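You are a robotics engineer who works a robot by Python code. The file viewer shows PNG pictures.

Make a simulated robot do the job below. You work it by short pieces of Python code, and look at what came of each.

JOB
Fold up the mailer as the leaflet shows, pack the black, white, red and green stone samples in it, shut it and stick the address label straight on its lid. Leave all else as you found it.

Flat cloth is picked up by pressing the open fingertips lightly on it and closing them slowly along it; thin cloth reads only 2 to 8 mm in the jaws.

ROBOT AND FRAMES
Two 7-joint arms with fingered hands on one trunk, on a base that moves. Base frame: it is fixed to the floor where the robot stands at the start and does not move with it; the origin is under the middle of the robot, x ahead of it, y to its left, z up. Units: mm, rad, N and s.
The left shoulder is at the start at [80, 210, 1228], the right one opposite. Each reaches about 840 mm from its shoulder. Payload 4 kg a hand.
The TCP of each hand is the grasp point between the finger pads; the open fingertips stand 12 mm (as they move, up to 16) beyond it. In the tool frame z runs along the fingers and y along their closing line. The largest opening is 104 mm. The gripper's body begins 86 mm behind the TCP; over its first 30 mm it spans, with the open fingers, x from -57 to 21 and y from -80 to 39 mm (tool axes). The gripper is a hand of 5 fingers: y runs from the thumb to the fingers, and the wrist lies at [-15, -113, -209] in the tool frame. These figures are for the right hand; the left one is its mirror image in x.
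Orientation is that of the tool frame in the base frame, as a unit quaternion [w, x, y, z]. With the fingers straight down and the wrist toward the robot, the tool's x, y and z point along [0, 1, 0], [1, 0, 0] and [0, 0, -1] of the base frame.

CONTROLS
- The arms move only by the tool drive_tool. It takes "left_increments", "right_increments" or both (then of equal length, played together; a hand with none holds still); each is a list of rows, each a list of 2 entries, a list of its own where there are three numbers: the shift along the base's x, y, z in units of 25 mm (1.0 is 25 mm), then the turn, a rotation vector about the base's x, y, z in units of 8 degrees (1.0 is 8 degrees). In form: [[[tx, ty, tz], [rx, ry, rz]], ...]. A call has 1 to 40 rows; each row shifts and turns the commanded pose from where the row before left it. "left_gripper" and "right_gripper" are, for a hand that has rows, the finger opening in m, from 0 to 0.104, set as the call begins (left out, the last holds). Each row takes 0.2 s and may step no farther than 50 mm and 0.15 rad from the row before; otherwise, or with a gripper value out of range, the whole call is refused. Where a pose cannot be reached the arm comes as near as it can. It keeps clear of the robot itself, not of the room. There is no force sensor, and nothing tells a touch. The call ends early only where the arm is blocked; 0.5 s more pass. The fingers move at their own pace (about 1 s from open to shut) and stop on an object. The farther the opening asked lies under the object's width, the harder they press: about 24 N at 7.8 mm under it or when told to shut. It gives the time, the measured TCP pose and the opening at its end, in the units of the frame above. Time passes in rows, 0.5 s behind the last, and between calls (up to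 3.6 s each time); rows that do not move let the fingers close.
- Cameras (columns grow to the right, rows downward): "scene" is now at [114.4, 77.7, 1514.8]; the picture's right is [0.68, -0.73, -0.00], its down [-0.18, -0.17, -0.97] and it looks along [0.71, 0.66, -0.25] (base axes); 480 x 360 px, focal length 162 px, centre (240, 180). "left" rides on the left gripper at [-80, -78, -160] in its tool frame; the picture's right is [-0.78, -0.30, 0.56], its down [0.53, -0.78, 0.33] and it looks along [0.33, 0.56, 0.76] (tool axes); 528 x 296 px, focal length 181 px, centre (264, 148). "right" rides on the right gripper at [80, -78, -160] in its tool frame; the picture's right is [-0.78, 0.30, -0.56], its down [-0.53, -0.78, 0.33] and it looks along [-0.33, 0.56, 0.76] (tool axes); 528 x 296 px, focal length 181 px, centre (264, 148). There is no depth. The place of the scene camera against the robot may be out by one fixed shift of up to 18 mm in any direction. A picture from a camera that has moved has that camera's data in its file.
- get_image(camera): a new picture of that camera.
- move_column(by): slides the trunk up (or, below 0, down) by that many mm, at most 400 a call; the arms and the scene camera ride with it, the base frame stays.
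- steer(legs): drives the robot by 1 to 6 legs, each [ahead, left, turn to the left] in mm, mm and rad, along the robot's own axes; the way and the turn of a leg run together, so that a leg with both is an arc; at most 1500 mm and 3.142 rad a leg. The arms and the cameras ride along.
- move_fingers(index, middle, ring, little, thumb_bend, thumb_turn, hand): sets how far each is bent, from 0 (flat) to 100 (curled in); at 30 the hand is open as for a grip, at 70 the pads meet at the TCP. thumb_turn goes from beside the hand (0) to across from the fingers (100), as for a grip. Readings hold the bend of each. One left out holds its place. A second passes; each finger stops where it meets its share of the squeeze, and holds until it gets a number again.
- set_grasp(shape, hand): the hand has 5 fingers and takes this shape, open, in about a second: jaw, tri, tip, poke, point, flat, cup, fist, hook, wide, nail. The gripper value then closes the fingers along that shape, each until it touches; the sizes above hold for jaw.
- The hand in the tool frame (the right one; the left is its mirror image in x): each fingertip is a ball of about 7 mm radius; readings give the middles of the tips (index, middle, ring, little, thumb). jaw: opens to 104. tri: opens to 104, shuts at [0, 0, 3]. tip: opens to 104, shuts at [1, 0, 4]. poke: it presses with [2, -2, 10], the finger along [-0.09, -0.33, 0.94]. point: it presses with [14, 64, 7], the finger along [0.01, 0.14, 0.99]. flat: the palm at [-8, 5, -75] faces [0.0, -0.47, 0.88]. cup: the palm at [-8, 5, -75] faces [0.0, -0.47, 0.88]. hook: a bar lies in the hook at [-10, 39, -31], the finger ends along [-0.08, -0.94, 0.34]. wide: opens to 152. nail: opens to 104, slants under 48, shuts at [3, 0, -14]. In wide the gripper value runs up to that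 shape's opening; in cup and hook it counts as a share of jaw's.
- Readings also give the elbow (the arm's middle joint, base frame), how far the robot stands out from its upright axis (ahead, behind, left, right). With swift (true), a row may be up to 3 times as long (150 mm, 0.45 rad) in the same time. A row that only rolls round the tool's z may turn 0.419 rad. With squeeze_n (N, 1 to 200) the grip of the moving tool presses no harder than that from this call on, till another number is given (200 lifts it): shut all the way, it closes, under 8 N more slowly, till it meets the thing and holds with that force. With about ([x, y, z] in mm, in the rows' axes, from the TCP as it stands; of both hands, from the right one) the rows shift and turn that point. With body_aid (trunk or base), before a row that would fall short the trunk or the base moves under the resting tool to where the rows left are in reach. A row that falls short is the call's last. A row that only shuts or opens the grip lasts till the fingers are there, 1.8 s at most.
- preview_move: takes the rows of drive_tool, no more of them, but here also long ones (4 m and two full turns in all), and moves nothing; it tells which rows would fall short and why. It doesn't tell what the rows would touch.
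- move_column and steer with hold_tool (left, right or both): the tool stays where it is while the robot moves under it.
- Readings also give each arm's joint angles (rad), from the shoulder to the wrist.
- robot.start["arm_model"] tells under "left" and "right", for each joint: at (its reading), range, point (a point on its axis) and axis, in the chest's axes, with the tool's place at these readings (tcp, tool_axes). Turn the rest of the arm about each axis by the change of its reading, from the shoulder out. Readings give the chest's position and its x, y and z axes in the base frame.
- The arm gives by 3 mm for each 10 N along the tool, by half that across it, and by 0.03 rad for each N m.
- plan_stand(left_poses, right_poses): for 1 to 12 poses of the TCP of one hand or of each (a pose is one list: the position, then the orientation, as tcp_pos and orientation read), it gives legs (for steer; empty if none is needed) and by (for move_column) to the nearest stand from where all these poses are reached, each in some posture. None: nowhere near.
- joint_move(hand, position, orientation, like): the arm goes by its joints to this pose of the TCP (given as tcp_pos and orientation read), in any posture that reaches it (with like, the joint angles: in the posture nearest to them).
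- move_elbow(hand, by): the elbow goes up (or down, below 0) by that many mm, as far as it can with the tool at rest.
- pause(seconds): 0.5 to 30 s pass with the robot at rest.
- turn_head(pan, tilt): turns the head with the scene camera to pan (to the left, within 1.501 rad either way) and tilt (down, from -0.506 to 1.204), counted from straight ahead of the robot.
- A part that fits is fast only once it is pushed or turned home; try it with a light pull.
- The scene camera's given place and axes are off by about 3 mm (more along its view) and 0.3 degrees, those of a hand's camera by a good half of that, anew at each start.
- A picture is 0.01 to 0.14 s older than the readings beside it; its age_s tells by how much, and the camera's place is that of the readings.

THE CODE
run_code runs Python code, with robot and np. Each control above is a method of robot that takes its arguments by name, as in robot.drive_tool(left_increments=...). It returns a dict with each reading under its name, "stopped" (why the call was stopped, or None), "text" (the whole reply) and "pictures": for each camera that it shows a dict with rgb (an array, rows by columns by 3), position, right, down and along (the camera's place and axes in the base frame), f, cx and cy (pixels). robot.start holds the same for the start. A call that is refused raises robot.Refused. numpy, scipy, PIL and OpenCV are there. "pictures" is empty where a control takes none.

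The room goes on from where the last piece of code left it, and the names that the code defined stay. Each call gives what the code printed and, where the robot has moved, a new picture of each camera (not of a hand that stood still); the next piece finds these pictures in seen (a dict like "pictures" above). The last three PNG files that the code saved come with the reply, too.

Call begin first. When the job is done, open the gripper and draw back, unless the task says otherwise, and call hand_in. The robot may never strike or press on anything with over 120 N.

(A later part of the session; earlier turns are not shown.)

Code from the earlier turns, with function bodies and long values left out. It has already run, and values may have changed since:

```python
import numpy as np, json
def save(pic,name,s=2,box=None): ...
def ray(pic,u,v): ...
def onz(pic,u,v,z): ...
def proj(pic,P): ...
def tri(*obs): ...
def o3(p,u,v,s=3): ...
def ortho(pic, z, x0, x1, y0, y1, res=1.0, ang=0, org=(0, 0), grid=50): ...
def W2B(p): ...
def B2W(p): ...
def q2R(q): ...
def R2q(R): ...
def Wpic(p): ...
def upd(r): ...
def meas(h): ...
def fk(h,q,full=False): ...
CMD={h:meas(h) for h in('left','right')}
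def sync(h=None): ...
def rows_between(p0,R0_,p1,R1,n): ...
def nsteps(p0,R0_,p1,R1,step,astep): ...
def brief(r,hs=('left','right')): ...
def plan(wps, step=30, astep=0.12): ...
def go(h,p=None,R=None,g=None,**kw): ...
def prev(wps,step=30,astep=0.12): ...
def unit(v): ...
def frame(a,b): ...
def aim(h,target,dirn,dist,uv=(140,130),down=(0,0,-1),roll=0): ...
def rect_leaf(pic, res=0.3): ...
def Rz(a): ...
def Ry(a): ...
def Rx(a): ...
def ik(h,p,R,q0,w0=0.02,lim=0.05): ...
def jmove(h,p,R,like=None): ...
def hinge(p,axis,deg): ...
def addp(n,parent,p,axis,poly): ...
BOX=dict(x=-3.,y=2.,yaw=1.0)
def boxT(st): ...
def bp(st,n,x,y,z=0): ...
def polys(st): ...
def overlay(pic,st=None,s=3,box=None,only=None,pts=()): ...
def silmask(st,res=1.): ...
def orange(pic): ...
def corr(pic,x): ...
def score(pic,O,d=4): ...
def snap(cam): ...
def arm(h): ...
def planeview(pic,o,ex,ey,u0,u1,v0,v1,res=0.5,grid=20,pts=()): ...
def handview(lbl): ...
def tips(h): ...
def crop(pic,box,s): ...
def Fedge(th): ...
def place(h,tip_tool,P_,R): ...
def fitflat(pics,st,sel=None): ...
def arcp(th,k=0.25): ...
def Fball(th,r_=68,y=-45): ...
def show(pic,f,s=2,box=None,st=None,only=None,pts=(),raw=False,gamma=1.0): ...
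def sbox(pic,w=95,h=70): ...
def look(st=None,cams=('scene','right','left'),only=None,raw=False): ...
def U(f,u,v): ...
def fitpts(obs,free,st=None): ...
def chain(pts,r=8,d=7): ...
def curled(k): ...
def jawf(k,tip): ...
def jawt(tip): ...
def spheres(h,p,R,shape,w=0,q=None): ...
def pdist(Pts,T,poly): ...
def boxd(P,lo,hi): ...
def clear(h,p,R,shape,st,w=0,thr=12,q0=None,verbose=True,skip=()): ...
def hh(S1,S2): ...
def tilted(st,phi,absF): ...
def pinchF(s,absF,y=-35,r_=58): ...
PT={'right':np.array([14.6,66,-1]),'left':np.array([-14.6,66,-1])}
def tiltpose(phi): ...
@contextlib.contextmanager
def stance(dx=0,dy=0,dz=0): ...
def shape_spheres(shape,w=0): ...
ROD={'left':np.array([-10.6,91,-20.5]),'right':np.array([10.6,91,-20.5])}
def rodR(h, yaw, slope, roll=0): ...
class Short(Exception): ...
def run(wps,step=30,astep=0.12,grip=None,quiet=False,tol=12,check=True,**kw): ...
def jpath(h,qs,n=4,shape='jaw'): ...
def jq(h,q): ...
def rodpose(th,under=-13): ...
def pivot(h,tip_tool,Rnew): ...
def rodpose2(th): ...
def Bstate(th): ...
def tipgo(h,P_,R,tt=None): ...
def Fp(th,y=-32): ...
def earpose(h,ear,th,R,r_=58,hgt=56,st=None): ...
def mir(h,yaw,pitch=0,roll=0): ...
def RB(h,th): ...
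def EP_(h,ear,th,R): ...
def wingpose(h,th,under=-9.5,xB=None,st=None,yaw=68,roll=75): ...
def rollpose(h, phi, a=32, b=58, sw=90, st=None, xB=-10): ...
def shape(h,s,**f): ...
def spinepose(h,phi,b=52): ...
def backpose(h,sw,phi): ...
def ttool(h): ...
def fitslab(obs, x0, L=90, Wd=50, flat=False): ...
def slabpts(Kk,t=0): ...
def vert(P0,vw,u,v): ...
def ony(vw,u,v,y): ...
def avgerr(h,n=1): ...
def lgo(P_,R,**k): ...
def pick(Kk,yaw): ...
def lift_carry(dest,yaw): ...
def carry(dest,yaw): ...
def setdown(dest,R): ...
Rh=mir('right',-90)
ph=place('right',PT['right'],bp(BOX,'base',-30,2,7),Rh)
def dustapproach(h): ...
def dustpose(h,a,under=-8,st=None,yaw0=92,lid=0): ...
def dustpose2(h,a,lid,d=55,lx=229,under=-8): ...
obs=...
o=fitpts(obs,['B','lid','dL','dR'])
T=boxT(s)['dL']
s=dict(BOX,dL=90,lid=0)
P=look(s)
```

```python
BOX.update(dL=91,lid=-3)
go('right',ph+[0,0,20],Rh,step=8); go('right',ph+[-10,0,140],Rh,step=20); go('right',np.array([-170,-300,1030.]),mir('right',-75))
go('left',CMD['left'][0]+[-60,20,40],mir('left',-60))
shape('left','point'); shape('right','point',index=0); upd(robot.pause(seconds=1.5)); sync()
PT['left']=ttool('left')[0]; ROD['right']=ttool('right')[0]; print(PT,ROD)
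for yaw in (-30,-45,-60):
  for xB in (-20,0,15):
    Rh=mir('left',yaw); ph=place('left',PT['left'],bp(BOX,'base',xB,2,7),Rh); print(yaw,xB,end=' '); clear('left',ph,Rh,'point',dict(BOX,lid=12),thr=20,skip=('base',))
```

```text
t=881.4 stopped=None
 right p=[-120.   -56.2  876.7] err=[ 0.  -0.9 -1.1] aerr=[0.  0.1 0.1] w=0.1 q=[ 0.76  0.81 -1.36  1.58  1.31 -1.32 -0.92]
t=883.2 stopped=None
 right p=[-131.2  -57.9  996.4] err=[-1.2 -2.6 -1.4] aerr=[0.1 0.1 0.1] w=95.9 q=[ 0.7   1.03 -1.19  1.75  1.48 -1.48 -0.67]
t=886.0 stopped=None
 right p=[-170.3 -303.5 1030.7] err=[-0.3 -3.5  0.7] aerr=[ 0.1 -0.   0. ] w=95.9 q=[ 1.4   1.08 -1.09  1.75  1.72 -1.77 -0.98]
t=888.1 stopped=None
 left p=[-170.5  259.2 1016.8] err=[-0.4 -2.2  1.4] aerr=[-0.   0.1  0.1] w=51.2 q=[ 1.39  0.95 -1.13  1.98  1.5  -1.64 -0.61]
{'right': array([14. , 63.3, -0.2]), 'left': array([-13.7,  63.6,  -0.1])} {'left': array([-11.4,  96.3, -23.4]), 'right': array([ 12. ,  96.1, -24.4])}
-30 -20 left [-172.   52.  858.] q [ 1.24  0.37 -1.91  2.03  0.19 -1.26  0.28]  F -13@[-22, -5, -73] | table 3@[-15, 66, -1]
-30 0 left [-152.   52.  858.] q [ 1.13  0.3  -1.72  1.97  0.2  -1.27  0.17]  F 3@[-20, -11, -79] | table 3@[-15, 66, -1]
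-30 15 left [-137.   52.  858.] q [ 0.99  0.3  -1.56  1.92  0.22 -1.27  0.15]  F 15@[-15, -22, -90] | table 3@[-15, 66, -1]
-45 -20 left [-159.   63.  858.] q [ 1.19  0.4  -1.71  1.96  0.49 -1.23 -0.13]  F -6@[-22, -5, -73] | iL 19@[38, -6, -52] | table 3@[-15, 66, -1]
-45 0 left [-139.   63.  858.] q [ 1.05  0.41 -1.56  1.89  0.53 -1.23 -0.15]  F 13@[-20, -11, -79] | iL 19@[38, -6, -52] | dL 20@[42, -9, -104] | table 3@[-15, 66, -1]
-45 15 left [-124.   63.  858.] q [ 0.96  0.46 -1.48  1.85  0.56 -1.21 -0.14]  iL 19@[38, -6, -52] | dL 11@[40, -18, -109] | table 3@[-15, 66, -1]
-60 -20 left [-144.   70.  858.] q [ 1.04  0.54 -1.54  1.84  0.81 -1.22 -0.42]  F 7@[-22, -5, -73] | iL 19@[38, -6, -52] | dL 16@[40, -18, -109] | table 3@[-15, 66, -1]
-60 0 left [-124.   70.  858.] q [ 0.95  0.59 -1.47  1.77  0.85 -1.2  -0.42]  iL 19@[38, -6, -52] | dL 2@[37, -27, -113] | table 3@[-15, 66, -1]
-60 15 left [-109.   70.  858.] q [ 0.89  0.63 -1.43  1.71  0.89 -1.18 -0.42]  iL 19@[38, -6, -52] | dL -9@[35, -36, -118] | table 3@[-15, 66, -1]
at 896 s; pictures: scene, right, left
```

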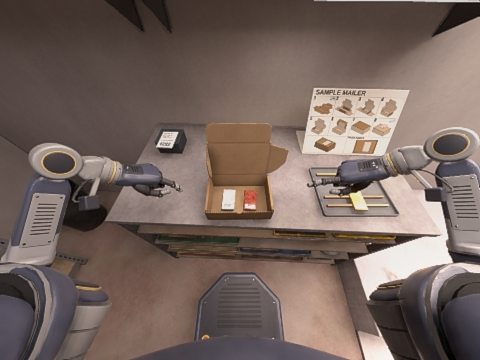

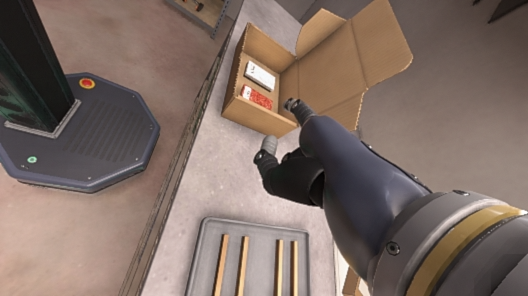

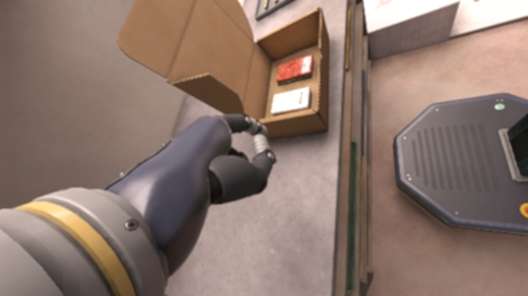

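```python
Rh=mir('left',-45); ph=place('left',PT['left'],bp(BOX,'base',2,2,7),Rh)
SL,_=clear('left',ph,Rh,'point',BOX,thr=20)
for z in (40,80,120): clear('left',ph+[-z*0.15,0,z],Rh,'point',BOX,thr=15)
q=None
for pose,s in [(dustapproach('right'),BOX),dustpose('right',0,-20,yaw0=90,lid=-3),dustpose('right',30,lid=8),dustpose('right',90,lid=8),dustpose2('right',141,-4)]:
    S,q=clear('right',*pose,'rod',s,q0=q,thr=30); print('   ',hh(S,SL))
go('left',ph+[-20,0,140],Rh)
go('left',ph+[0,0,14],Rh,step=20); upd(robot.pause(seconds=0.5)); print(tips('left')[0])
go('left',ph+[0,0,-6.5],Rh,step=4); print(tips('left')[[0,4]])
go('right',*dustapproach('right')); upd(robot.pause(seconds=0.5)); sync('right'); ROD['right']=ttool('right')[0]; print(ROD['right'])
(p,R),s=dustpose('right',0,-20,yaw0=90,lid=-3); go('right',p,R,step=12)
run({'right':[dustpose('right',a,lid=l)[0] for a,l in ((0,-3),(5,3),(15,8),(28,10),(40,10),(55,10))]},step=6,astep=0.06)
s=dustpose('right',55,lid=10)[1]; P=look(s)
```

```text
left [-137.   63.  858.] q [ 1.04  0.41 -1.55  1.89  0.53 -1.23 -0.15]  base 1@[-15, 66, -1] | F 14@[-17, -16, -84] | iL 19@[38, -6, -52] | table 3@[-15, 66, -1]
left [-143.   63.  898.] q [ 0.95  0.51 -1.47  1.98  0.58 -1.33 -0.04]  
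left [-149.   63.  938.] q [ 0.86  0.62 -1.38  2.06  0.66 -1.43  0.07]  
left [-155.   63.  978.] q [ 0.78  0.76 -1.29  2.12  0.77 -1.51  0.19]  
right [ -65. -261.  946.] q [ 1.07  0.92 -1.07  1.06  1.85 -1.55 -0.7 ]  dR 30@[11, 91, -20]
    246
right [ -46. -233.  941.] q [ 0.76  1.07 -1.05  0.69  1.92 -1.73 -0.96]  dR 7@[11, 91, -20]
    206
right [ -91. -230.  937.] q [ 0.98  0.92 -1.09  1.05  1.85 -1.68 -0.94]  dR -3@[11, 91, -20]
    184
right [-127. -181.  934.] q [ 1.32  0.59 -1.18  1.62  1.56 -1.47 -0.84]  dR 1@[11, 91, -20]
    140
right [-113. -119.  946.] q [ 1.38  0.33 -1.26  1.9   1.15 -1.29 -0.51]  dR 1@[11, 91, -20]
    118
t=898.2 stopped=None
 left p=[-156.5   65.1  995.2] err=[ 0.8  2.4 -2.7] aerr=[-0.2 -0.3 -0.1] w=95.7 q=[ 0.8   0.89 -1.32  2.15  0.86 -1.48  0.28]
t=900.0 stopped=None
 left p=[-135.1   64.7  870.8] err=[ 2.2  2.1 -1.1] aerr=[-0.2 -0.3 -0.1] w=95.7 q=[ 1.02  0.65 -1.67  1.92  0.63 -1.14  0.06]
[-99.799   9.434 871.528]
t=902.1 stopped=None
 left p=[-135.8   64.   854.9] err=[1.5 1.3 3.5] aerr=[-1.3 -1.2 -0.1] w=95.7 q=[ 1.07  0.62 -1.73  1.89  0.61 -1.06  0.03]
[[-102.811    9.848  856.657]
 [-128.304   30.571  880.854]]
t=904.2 stopped=None
 right p=[ -66.6 -259.2  944.4] err=[-1.4  1.4 -1.8] aerr=[-0.2  0.2  0.2] w=50.6 q=[ 1.08  0.91 -1.07  1.07  1.83 -1.55 -0.7 ]
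[ 11.8  95.7 -25.5]
t=905.7 stopped=None
 right p=[ -46.5 -230.6  940.6] err=[0.2 1.1 0. ] aerr=[ 0.   0.1 -0.1] w=50.6 q=[ 0.77  1.06 -1.06  0.7   1.92 -1.72 -0.95]
t=909.2 stopped=None
 right p=[-109.6 -215.7  930.5] err=[ 0.1 -0.2  0.3] aerr=[ 0.4  0.6 -0.5] w=53.1 q=[ 1.12  0.82 -1.13  1.26  1.79 -1.61 -0.94]
at 909 s; pictures: scene, right, left, a.png, b.png, c.png
```

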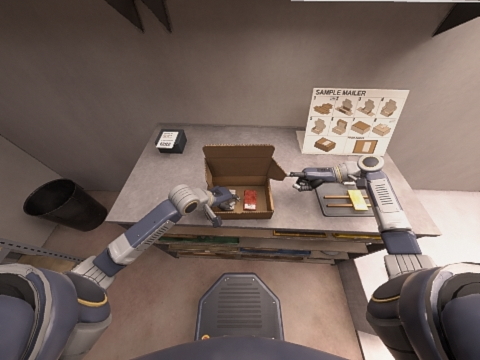

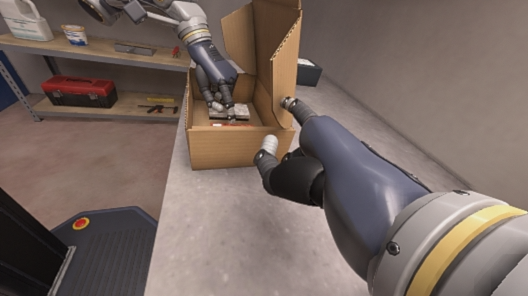

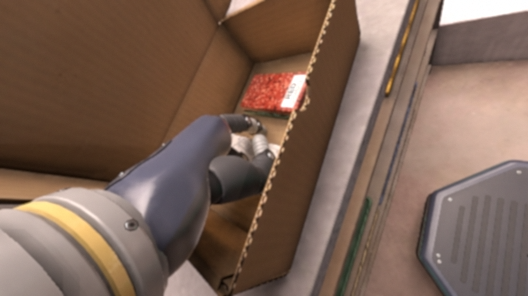

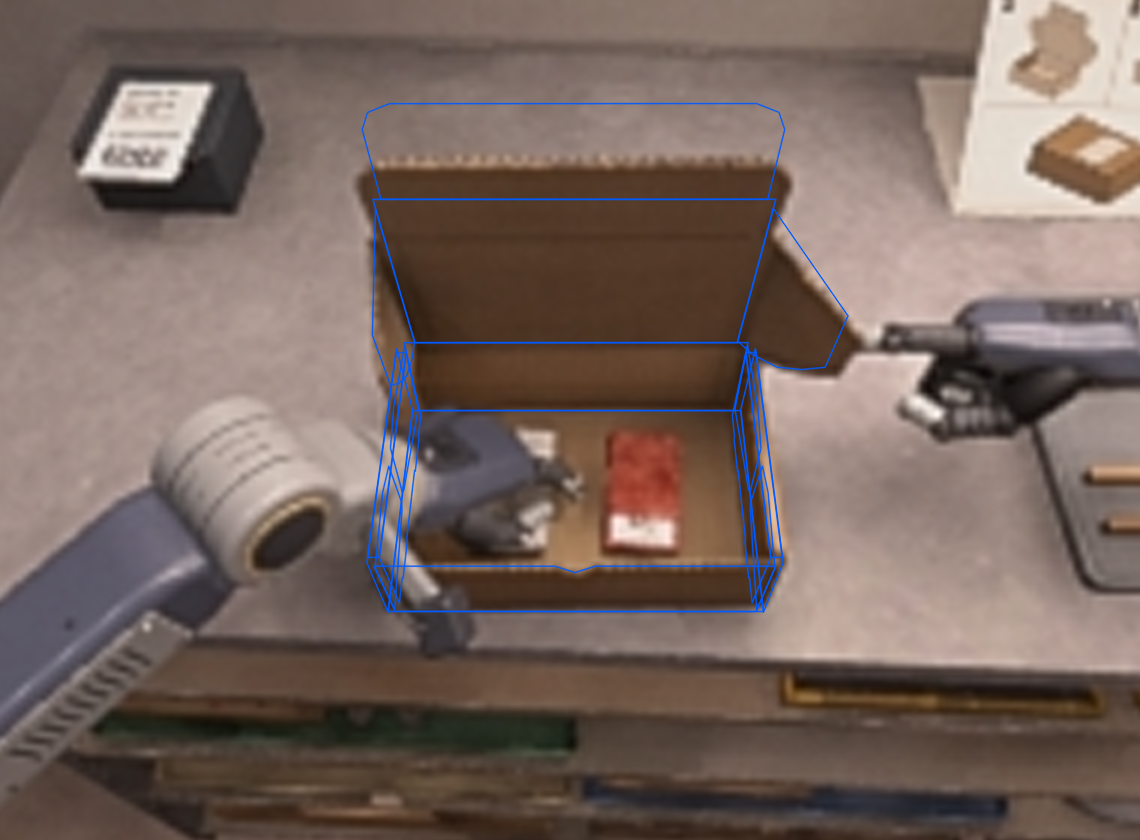

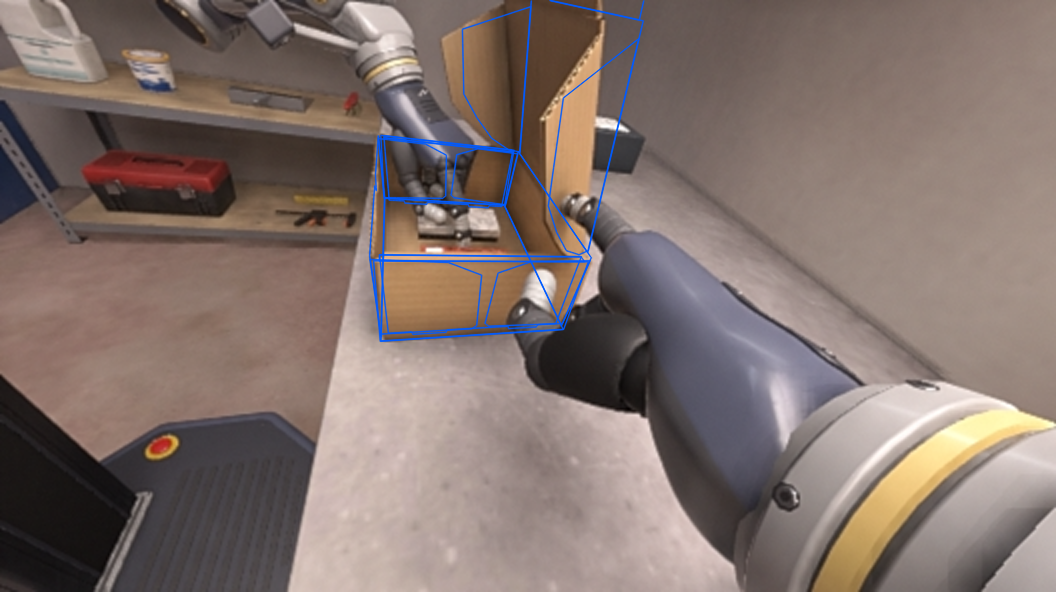

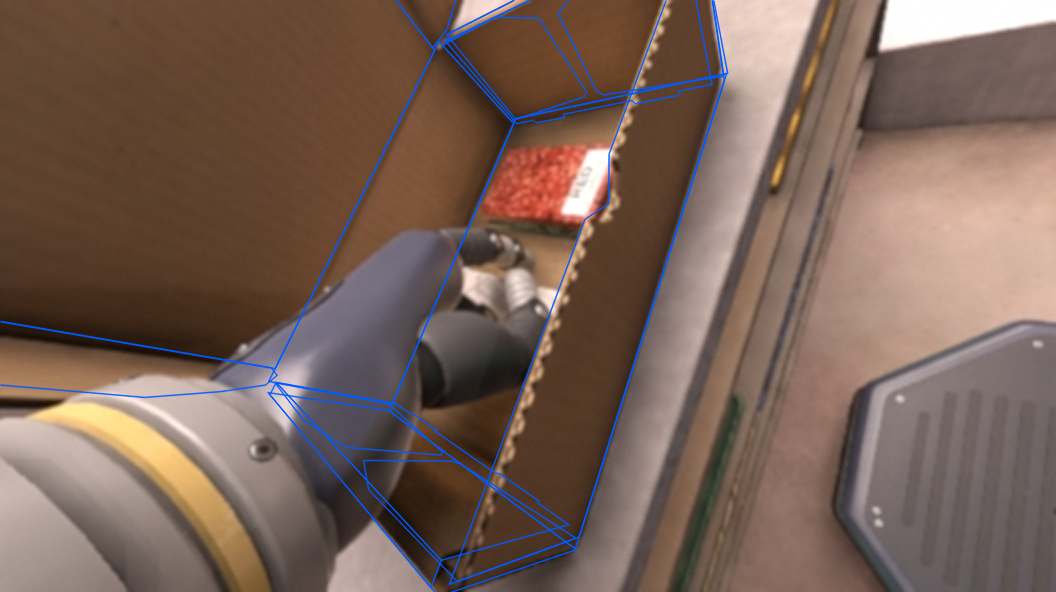

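```python
obs=[(('lid',313,112),U('a',370,236)),(('lid',313,-112),U('a',780,236)),(('dR',282,-181.5),U('a',865,345)),(('dR',224,-181.5),U('a',838,374)),(('tuck',386,90),U('a',385,160)),(('tuck',386,-90),U('a',765,160)),
(('dR',282,-181.5),U('b',541,120)),(('lid',313,-112),U('b',602,15)),(('dL',282,181.5),U('b',442,39))]
o=fitpts(obs,['lid','dL','dR']); s=dict(BOX,**o)
T=boxT(s)['dR']; print(np.linalg.inv(T)@np.r_[tips('right')[0],1])
clear('left',*meas('left'),'point',s,thr=25,skip=('base',))
show(P['right'],'b',8,(250,70,330,150),s)
```

```text
res [-0.3 -0.1 -0.2 -0.1 -0.8 -0.3 -0.5  0.8 -0.3  0.3 -0.5  0.3  0.2  1.
  0.6  2.9  0.9  0.4]
{'lid': 18.9, 'dL': 78.5, 'dR': 47.0}
[ 228.623 -157.828   -8.696    1.   ]
left [-135.   64.  856.] q [ 1.07  0.63 -1.73  1.89  0.62 -1.06  0.02]  F 14@[-17, -16, -84] | eFL 24@[38, -6, -52] | pL 22@[45, 0, -100] | iL 17@[38, -6, -52] | dL 20@[40, -18, -109] | table 3@[-15, 66, -1]
at 909 s; pictures: b.png
```

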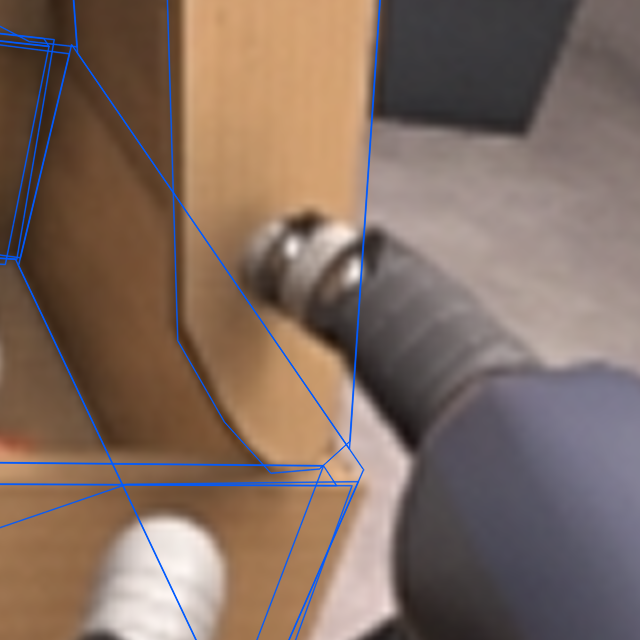

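```python
run({'right':[dustpose('right',a,lid=l)[0] for a,l in ((46,18),(55,17),(66,16),(80,14))]},step=4,astep=0.06)
s=dustpose('right',80,lid=14)[1]; P=look(s); show(P['right'],'b',4,(190,0,370,180),s)
```

```text
t=912.4 stopped=None
 right p=[-130.9 -190.6  925.1] err=[-2.3  0.4  0.3] aerr=[ 0.2  0.3 -0.5] w=51.2 q=[ 1.31  0.65 -1.21  1.54  1.64 -1.49 -0.89]
at 915 s; pictures: scene, right, left, a.png, c.png, b.png
```

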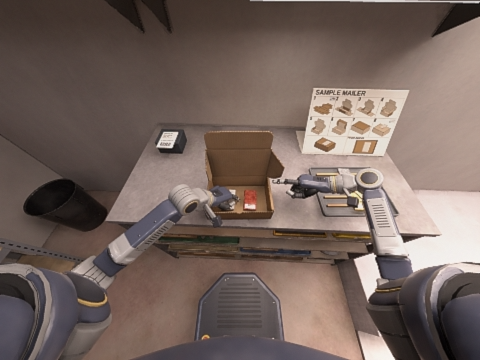

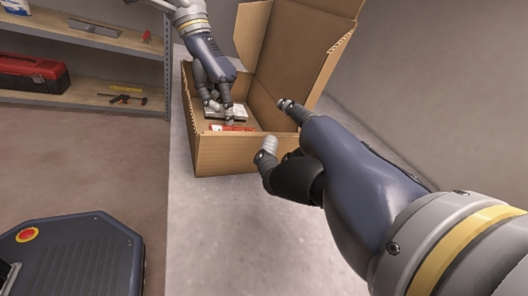

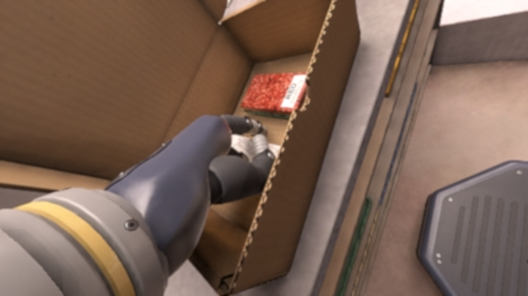

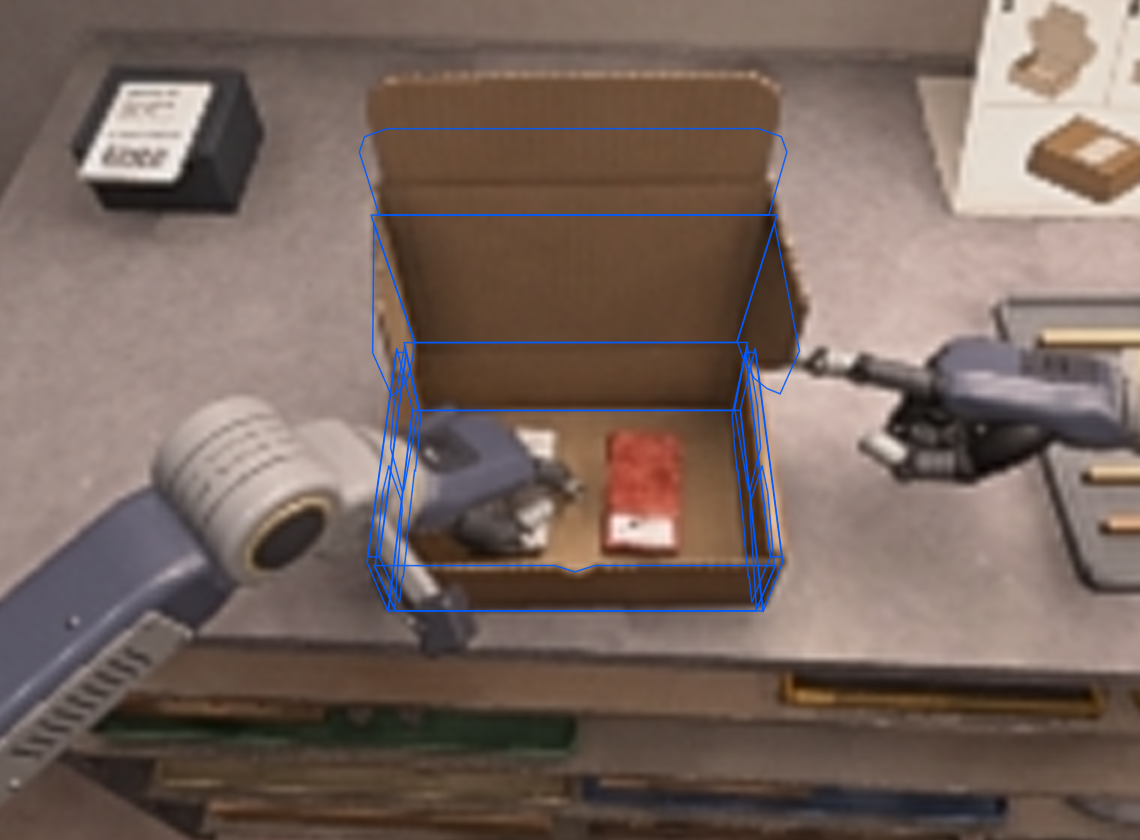

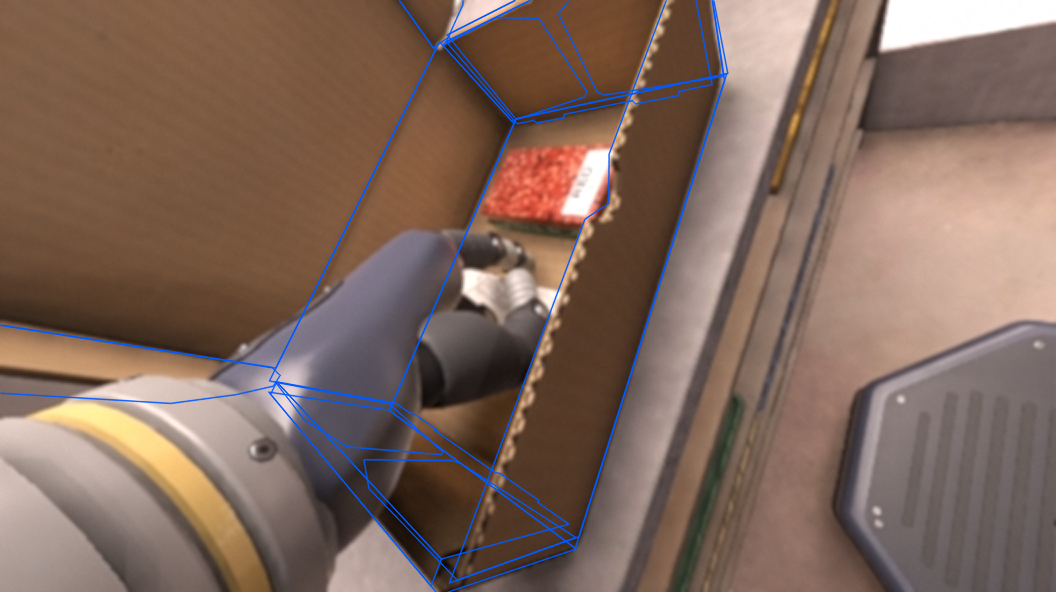

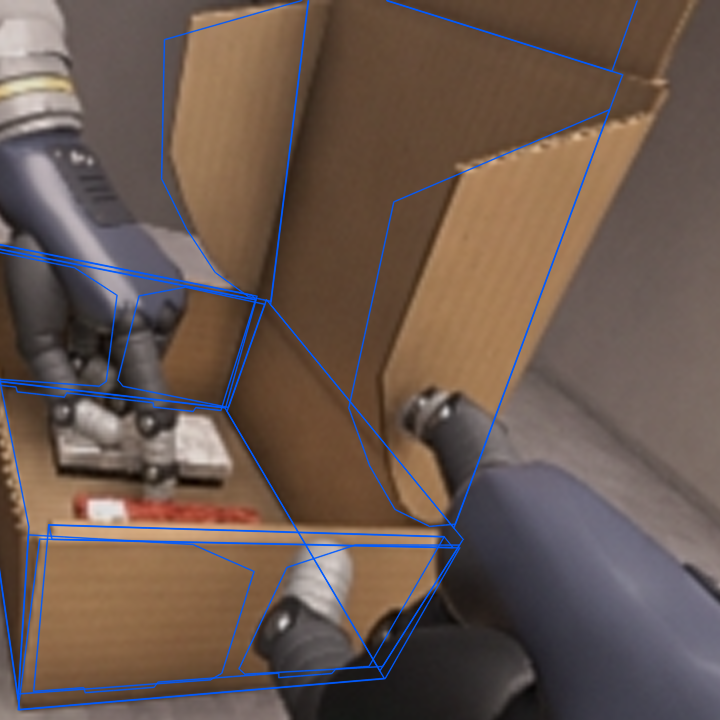

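```python
run({'right':[dustpose2('right',a,l,d=52,lx=lx)[0] for a,l,lx in ((75,6,222),(88,5,225),(100,4,227),(112,3,229))]},step=4,astep=0.06)
s=dustpose2('right',112,3)[1]; pic=snap('right'); show(pic,'b',4,(170,0,350,180),s)
run({'right':[dustpose2('right',a,l,d=53)[0] for a,l in ((122,1),(132,-2),(141,-5))]},step=4,astep=0.06)
s=dustpose2('right',141,-5)[1]; P={c:snap(c) for c in ('scene','right')}; show(P['scene'],'a',6,sbox(P['scene']),s); show(P['right'],'c',4,(170,0,400,180),s)
```

```text
t=918.9 stopped=None
 right p=[-122.8 -153.7  941.6] err=[-0.3  0.2  0.3] aerr=[ 0.3  0.1 -0.1] w=50.3 q=[ 1.4   0.54 -1.28  1.75  1.47 -1.34 -0.7 ]
t=921.6 stopped=None
 right p=[-110.6 -118.5  946.4] err=[0.  0.7 0.6] aerr=[ 0.3 -0.1 -0.1] w=50.3 q=[ 1.43  0.41 -1.37  1.89  1.21 -1.21 -0.48]
at 922 s; pictures: scene, right, b.png, a.png, c.png
```

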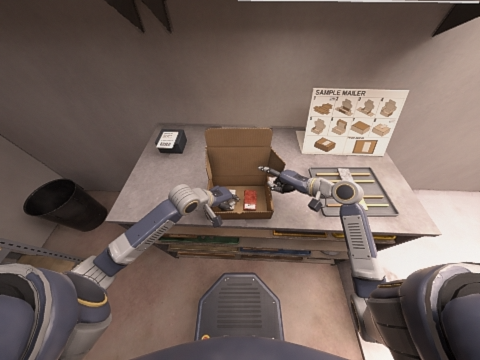

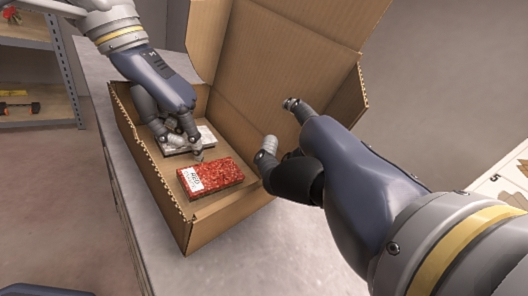

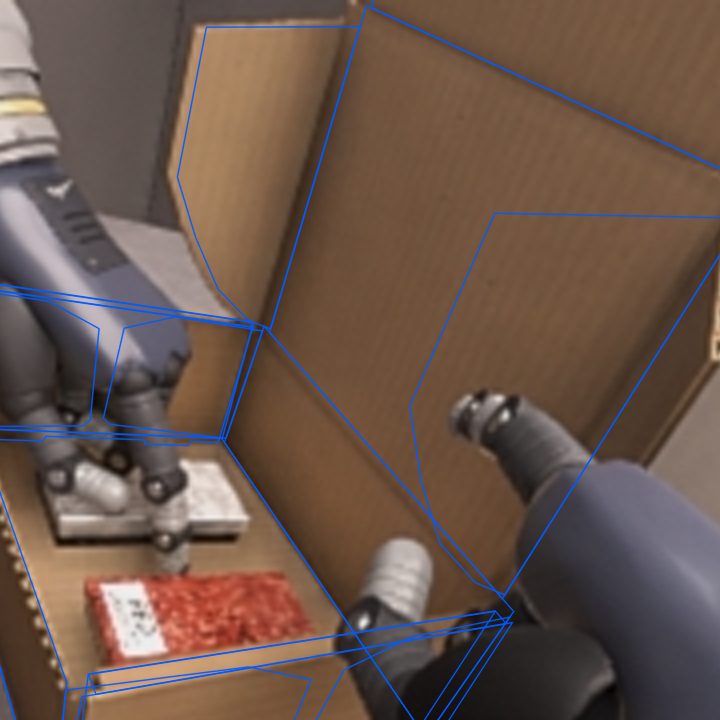

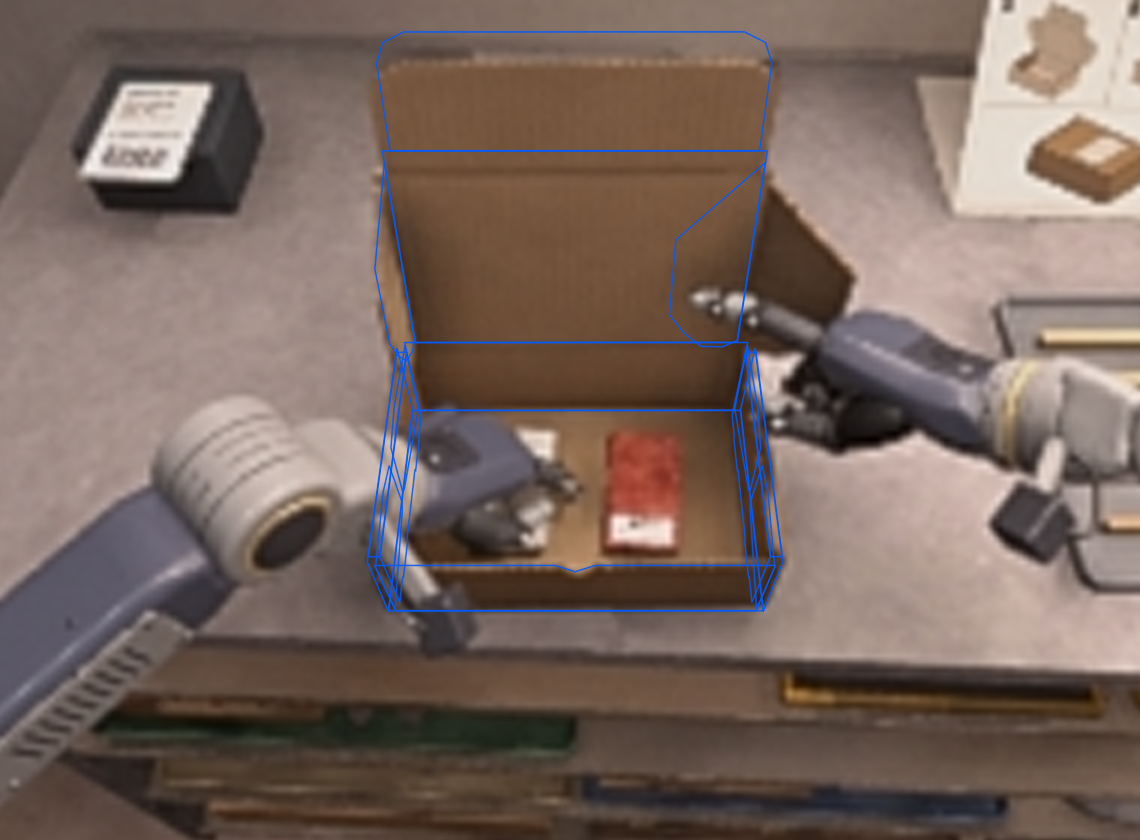

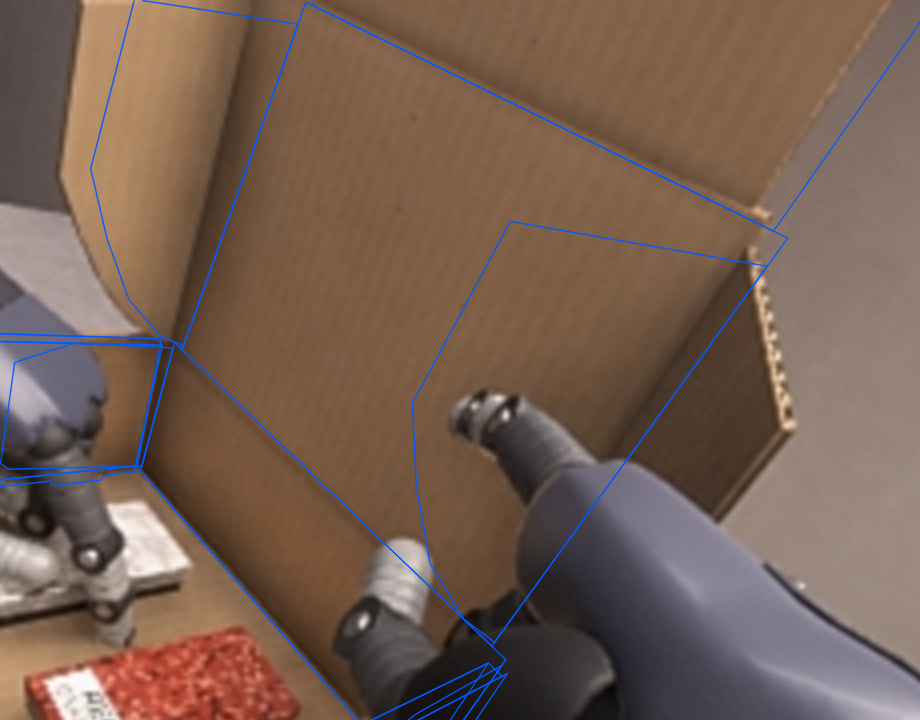

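```python
BOX.update(dR=46,lid=1)
p,R=CMD['right']
run({'right':[(p+[-50,-20,0],R),(p+[-60,-130,5],R)]},step=15)
(p,R),s=dustpose2('right',30,1,d=50,lx=228,under=-14)
clear('right',p+[0,-45,0],R,'rod',BOX); clear('right',p,R,'rod',BOX)
go('right',p+[-5,-50,0],R,step=20); go('right',p,R,step=10)
run({'right':[dustpose2('right',a,l,d=d,lx=228)[0] for a,l,d in ((46,2,50),(60,5,49),(75,6,48),(90,5,47),(102,3,47))]},step=5,astep=0.06)
s=dustpose2('right',102,3)[1]; P={c:snap(c) for c in ('scene','right')}; show(P['scene'],'a',6,sbox(P['scene']),s); show(P['right'],'c',4,(170,0,400,180),s)
```

```text
t=924.6 stopped=None
 right p=[-171.4 -249.1  952.1] err=[-0.8  0.1  1.3] aerr=[ 0.3  0.1 -0.1] w=50.3 q=[ 1.86  1.02 -1.74  1.84  1.94 -1.01 -0.84]
right [ -52. -278.  940.] q [ 0.95  1.2  -1.45  0.8   2.26 -1.59 -1.42]  
right [ -52. -233.  940.] q [ 0.95  1.17 -1.46  0.94  2.24 -1.48 -1.33]  
t=926.8 stopped=None
 right p=[ -57.2 -285.   940.3] err=[-0.1 -2.2  0.1] aerr=[ 0.1  0.2 -0.2] w=50.3 q=[ 0.98  1.19 -1.44  0.82  2.24 -1.61 -1.41]
t=928.5 stopped=None
 right p=[ -52.1 -233.4  941.4] err=[-0.  -0.6  1.2] aerr=[ 0.1  0.2 -0.2] w=50.3 q=[ 0.96  1.15 -1.42  0.95  2.2  -1.5  -1.31]
t=933.2 stopped=None
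 right p=[-115.8 -166.5  940.7] err=[-0.9  0.9  0.5] aerr=[ 0.6  0.  -0.5] w=51.5 q=[ 1.4   1.   -1.66  1.66  1.96 -0.97 -0.85]
at 933 s; pictures: scene, right, left, a.png, c.png
```

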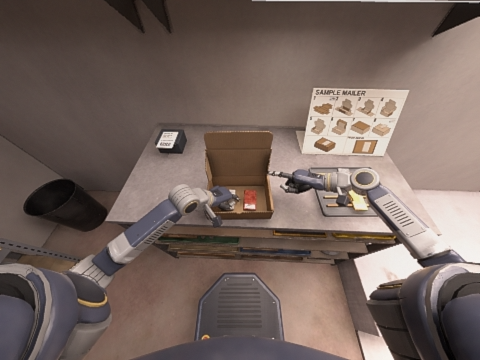

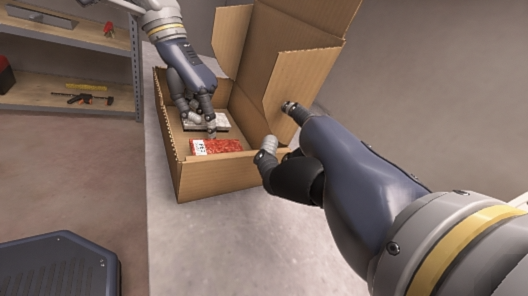

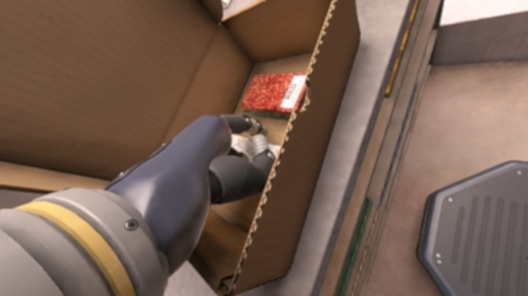

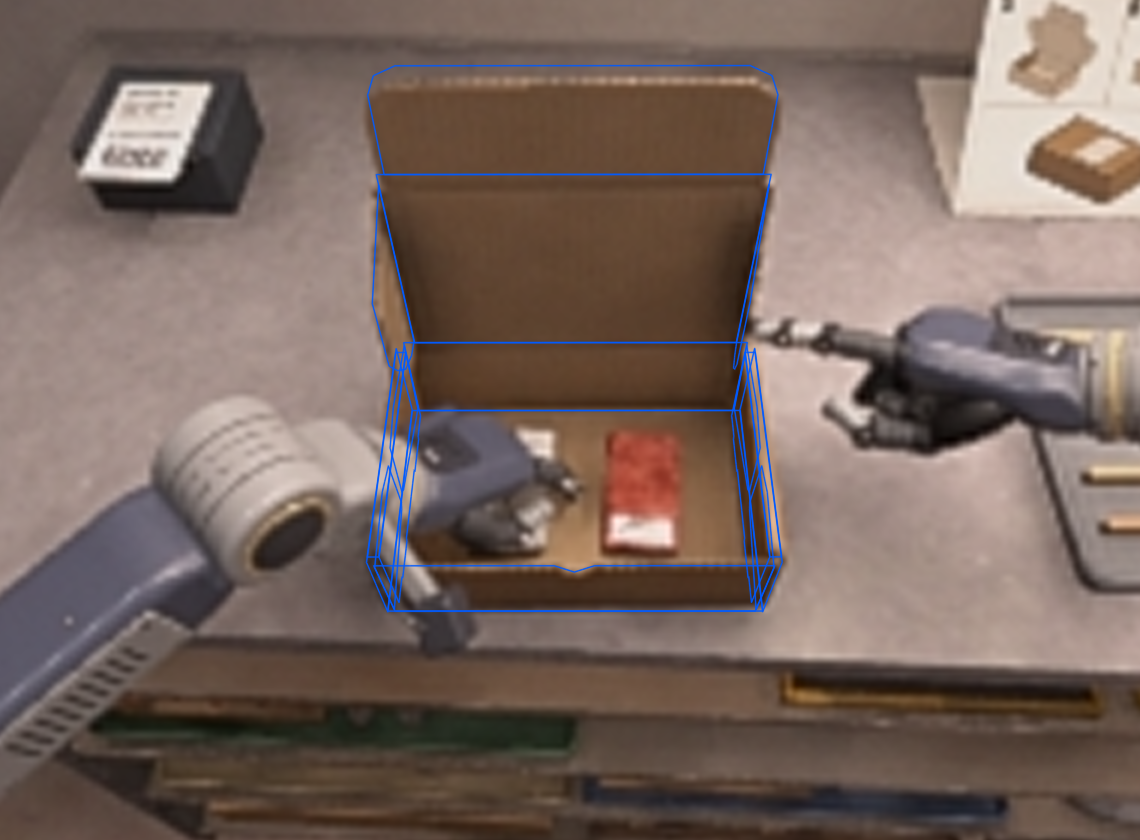

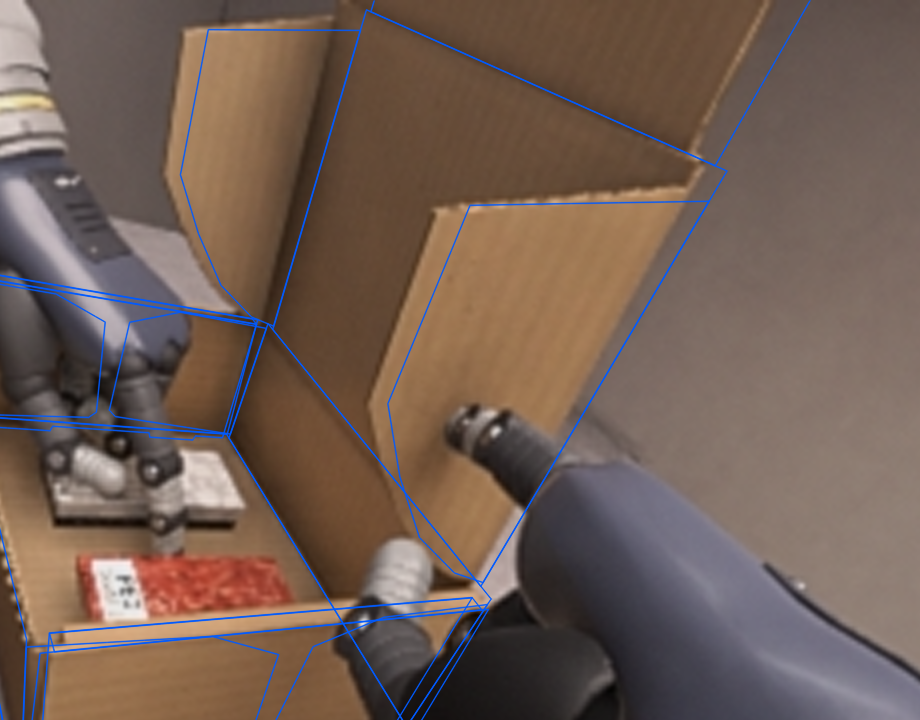

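```python
run({'right':[dustpose2('right',a,l,d=d,lx=229)[0] for a,l,d in ((112,3,49),(122,1,50),(132,-2,50),(140,-4,50))]},step=4,astep=0.06)
s=dustpose2('right',140,-4)[1]; P={c:snap(c) for c in ('scene','right')}; show(P['scene'],'a',6,sbox(P['scene']),s); show(P['right'],'c',4,(170,0,400,180),s)
```

```text
t=936.9 stopped=None
 right p=[-112.6 -122.4  946.7] err=[-2.  -0.2  1.6] aerr=[ 0.3 -0.4 -0.1] w=47.9 q=[ 1.42  1.04 -1.83  1.9   1.61 -0.59 -0.37]
at 937 s; pictures: scene, right, a.png, c.png
```

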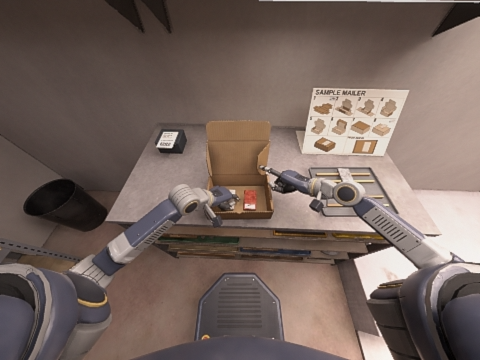

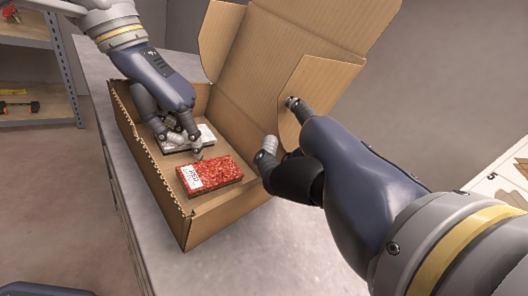

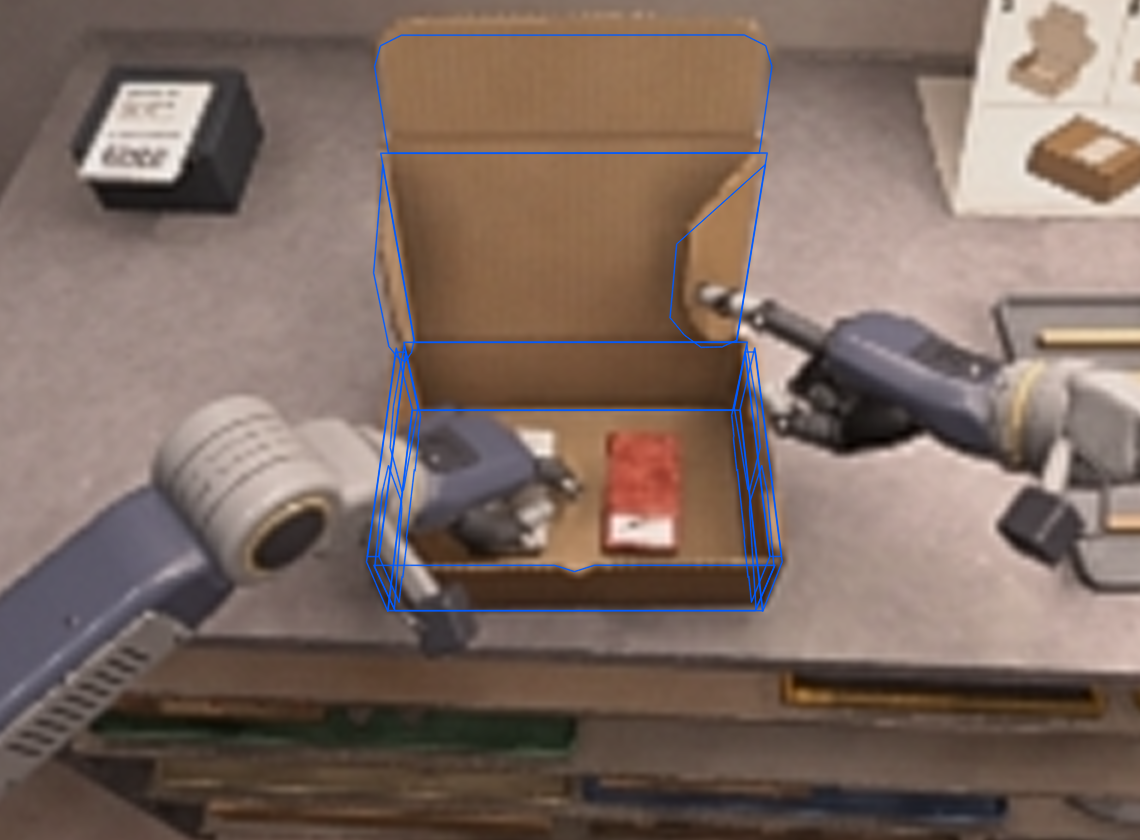

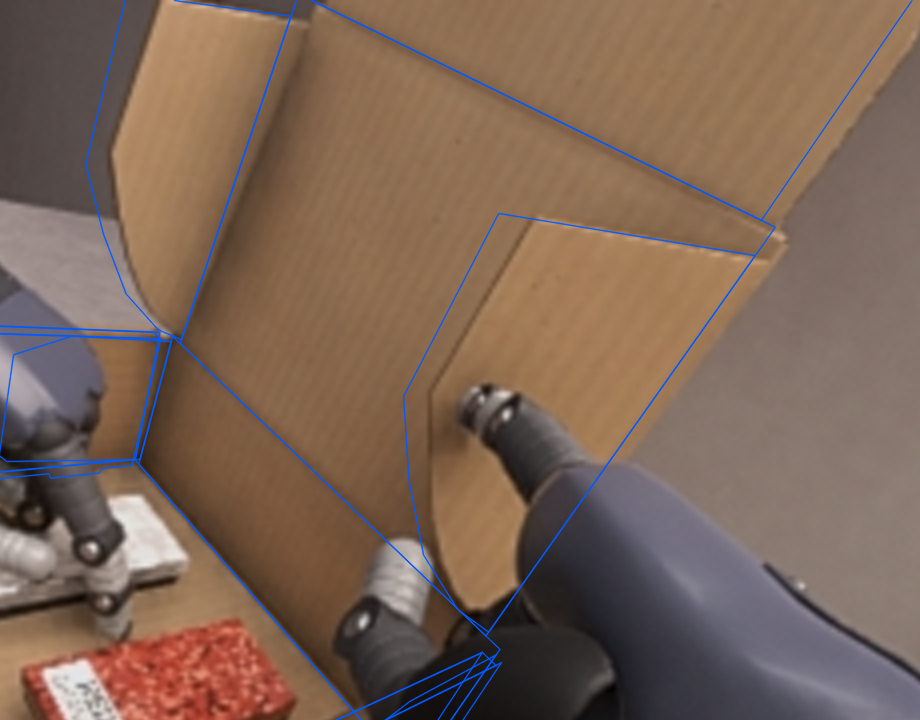

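```python
run({'right':[dustpose2('right',a,l,d=d,lx=229)[0] for a,l,d in ((144,-6,49),(147,-7,48))]},step=3,astep=0.06)
s=dustpose2('right',140,-9)[1]; pic=snap('scene'); show(pic,'c',6,sbox(pic),s)
run({'right':[dustpose2('right',a,l,d=48)[0] for a,l in ((128,-3),(112,-1),(95,0),(75,0))]},step=7,astep=0.08)
go('right',CMD['right'][0]+[-20,-40,30],CMD['right'][1],step=15)
go('left',ph+[0,0,20],Rh,step=8); go('left',ph+[-25,0,150],Rh,step=20)
P={c:snap(c) for c in ('scene','right','left')}; s=dict(BOX,dL=90,dR=90,lid=-3)
show(P['scene'],'a',6,sbox(P['scene']),s); show(P['left'],'b',2,None,s)
```

```text
t=938.5 stopped=None
 right p=[-103.1 -120.9  945.6] err=[-1.8 -1.4  0.1] aerr=[ 0.3 -0.1 -0.1] w=54.1 q=[ 1.38  1.04 -1.81  1.87  1.61 -0.58 -0.35]
t=941.5 stopped=None
 right p=[ -95.3 -197.8  944.9] err=[ 0.6 -0.7  1.6] aerr=[ 0.2  0.4 -0.2] w=50.8 q=[ 1.24  1.06 -1.54  1.41  2.1  -1.22 -1.05]
t=942.9 stopped=None
 right p=[-115.1 -236.4  974.6] err=[0.8 0.6 1.3] aerr=[ 0.3  0.4 -0.4] w=50.8 q=[ 1.34  1.12 -1.5   1.44  2.15 -1.32 -1.05]
t=944.0 stopped=None
 left p=[-136.    65.3  877.4] err=[ 1.3  2.6 -0.5] aerr=[-0.2 -0.3 -0.1] w=95.9 q=[ 1.    0.67 -1.66  1.93  0.64 -1.15  0.08]
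t=945.8 stopped=None
 left p=[-160.8   63.5 1006.9] err=[ 1.5  0.8 -1. ] aerr=[-0.2 -0.3 -0.1] w=95.9 q=[ 0.77  0.91 -1.28  2.17  0.88 -1.52  0.32]
at 946 s; pictures: scene, right, left, c.png, a.png, b.png
```

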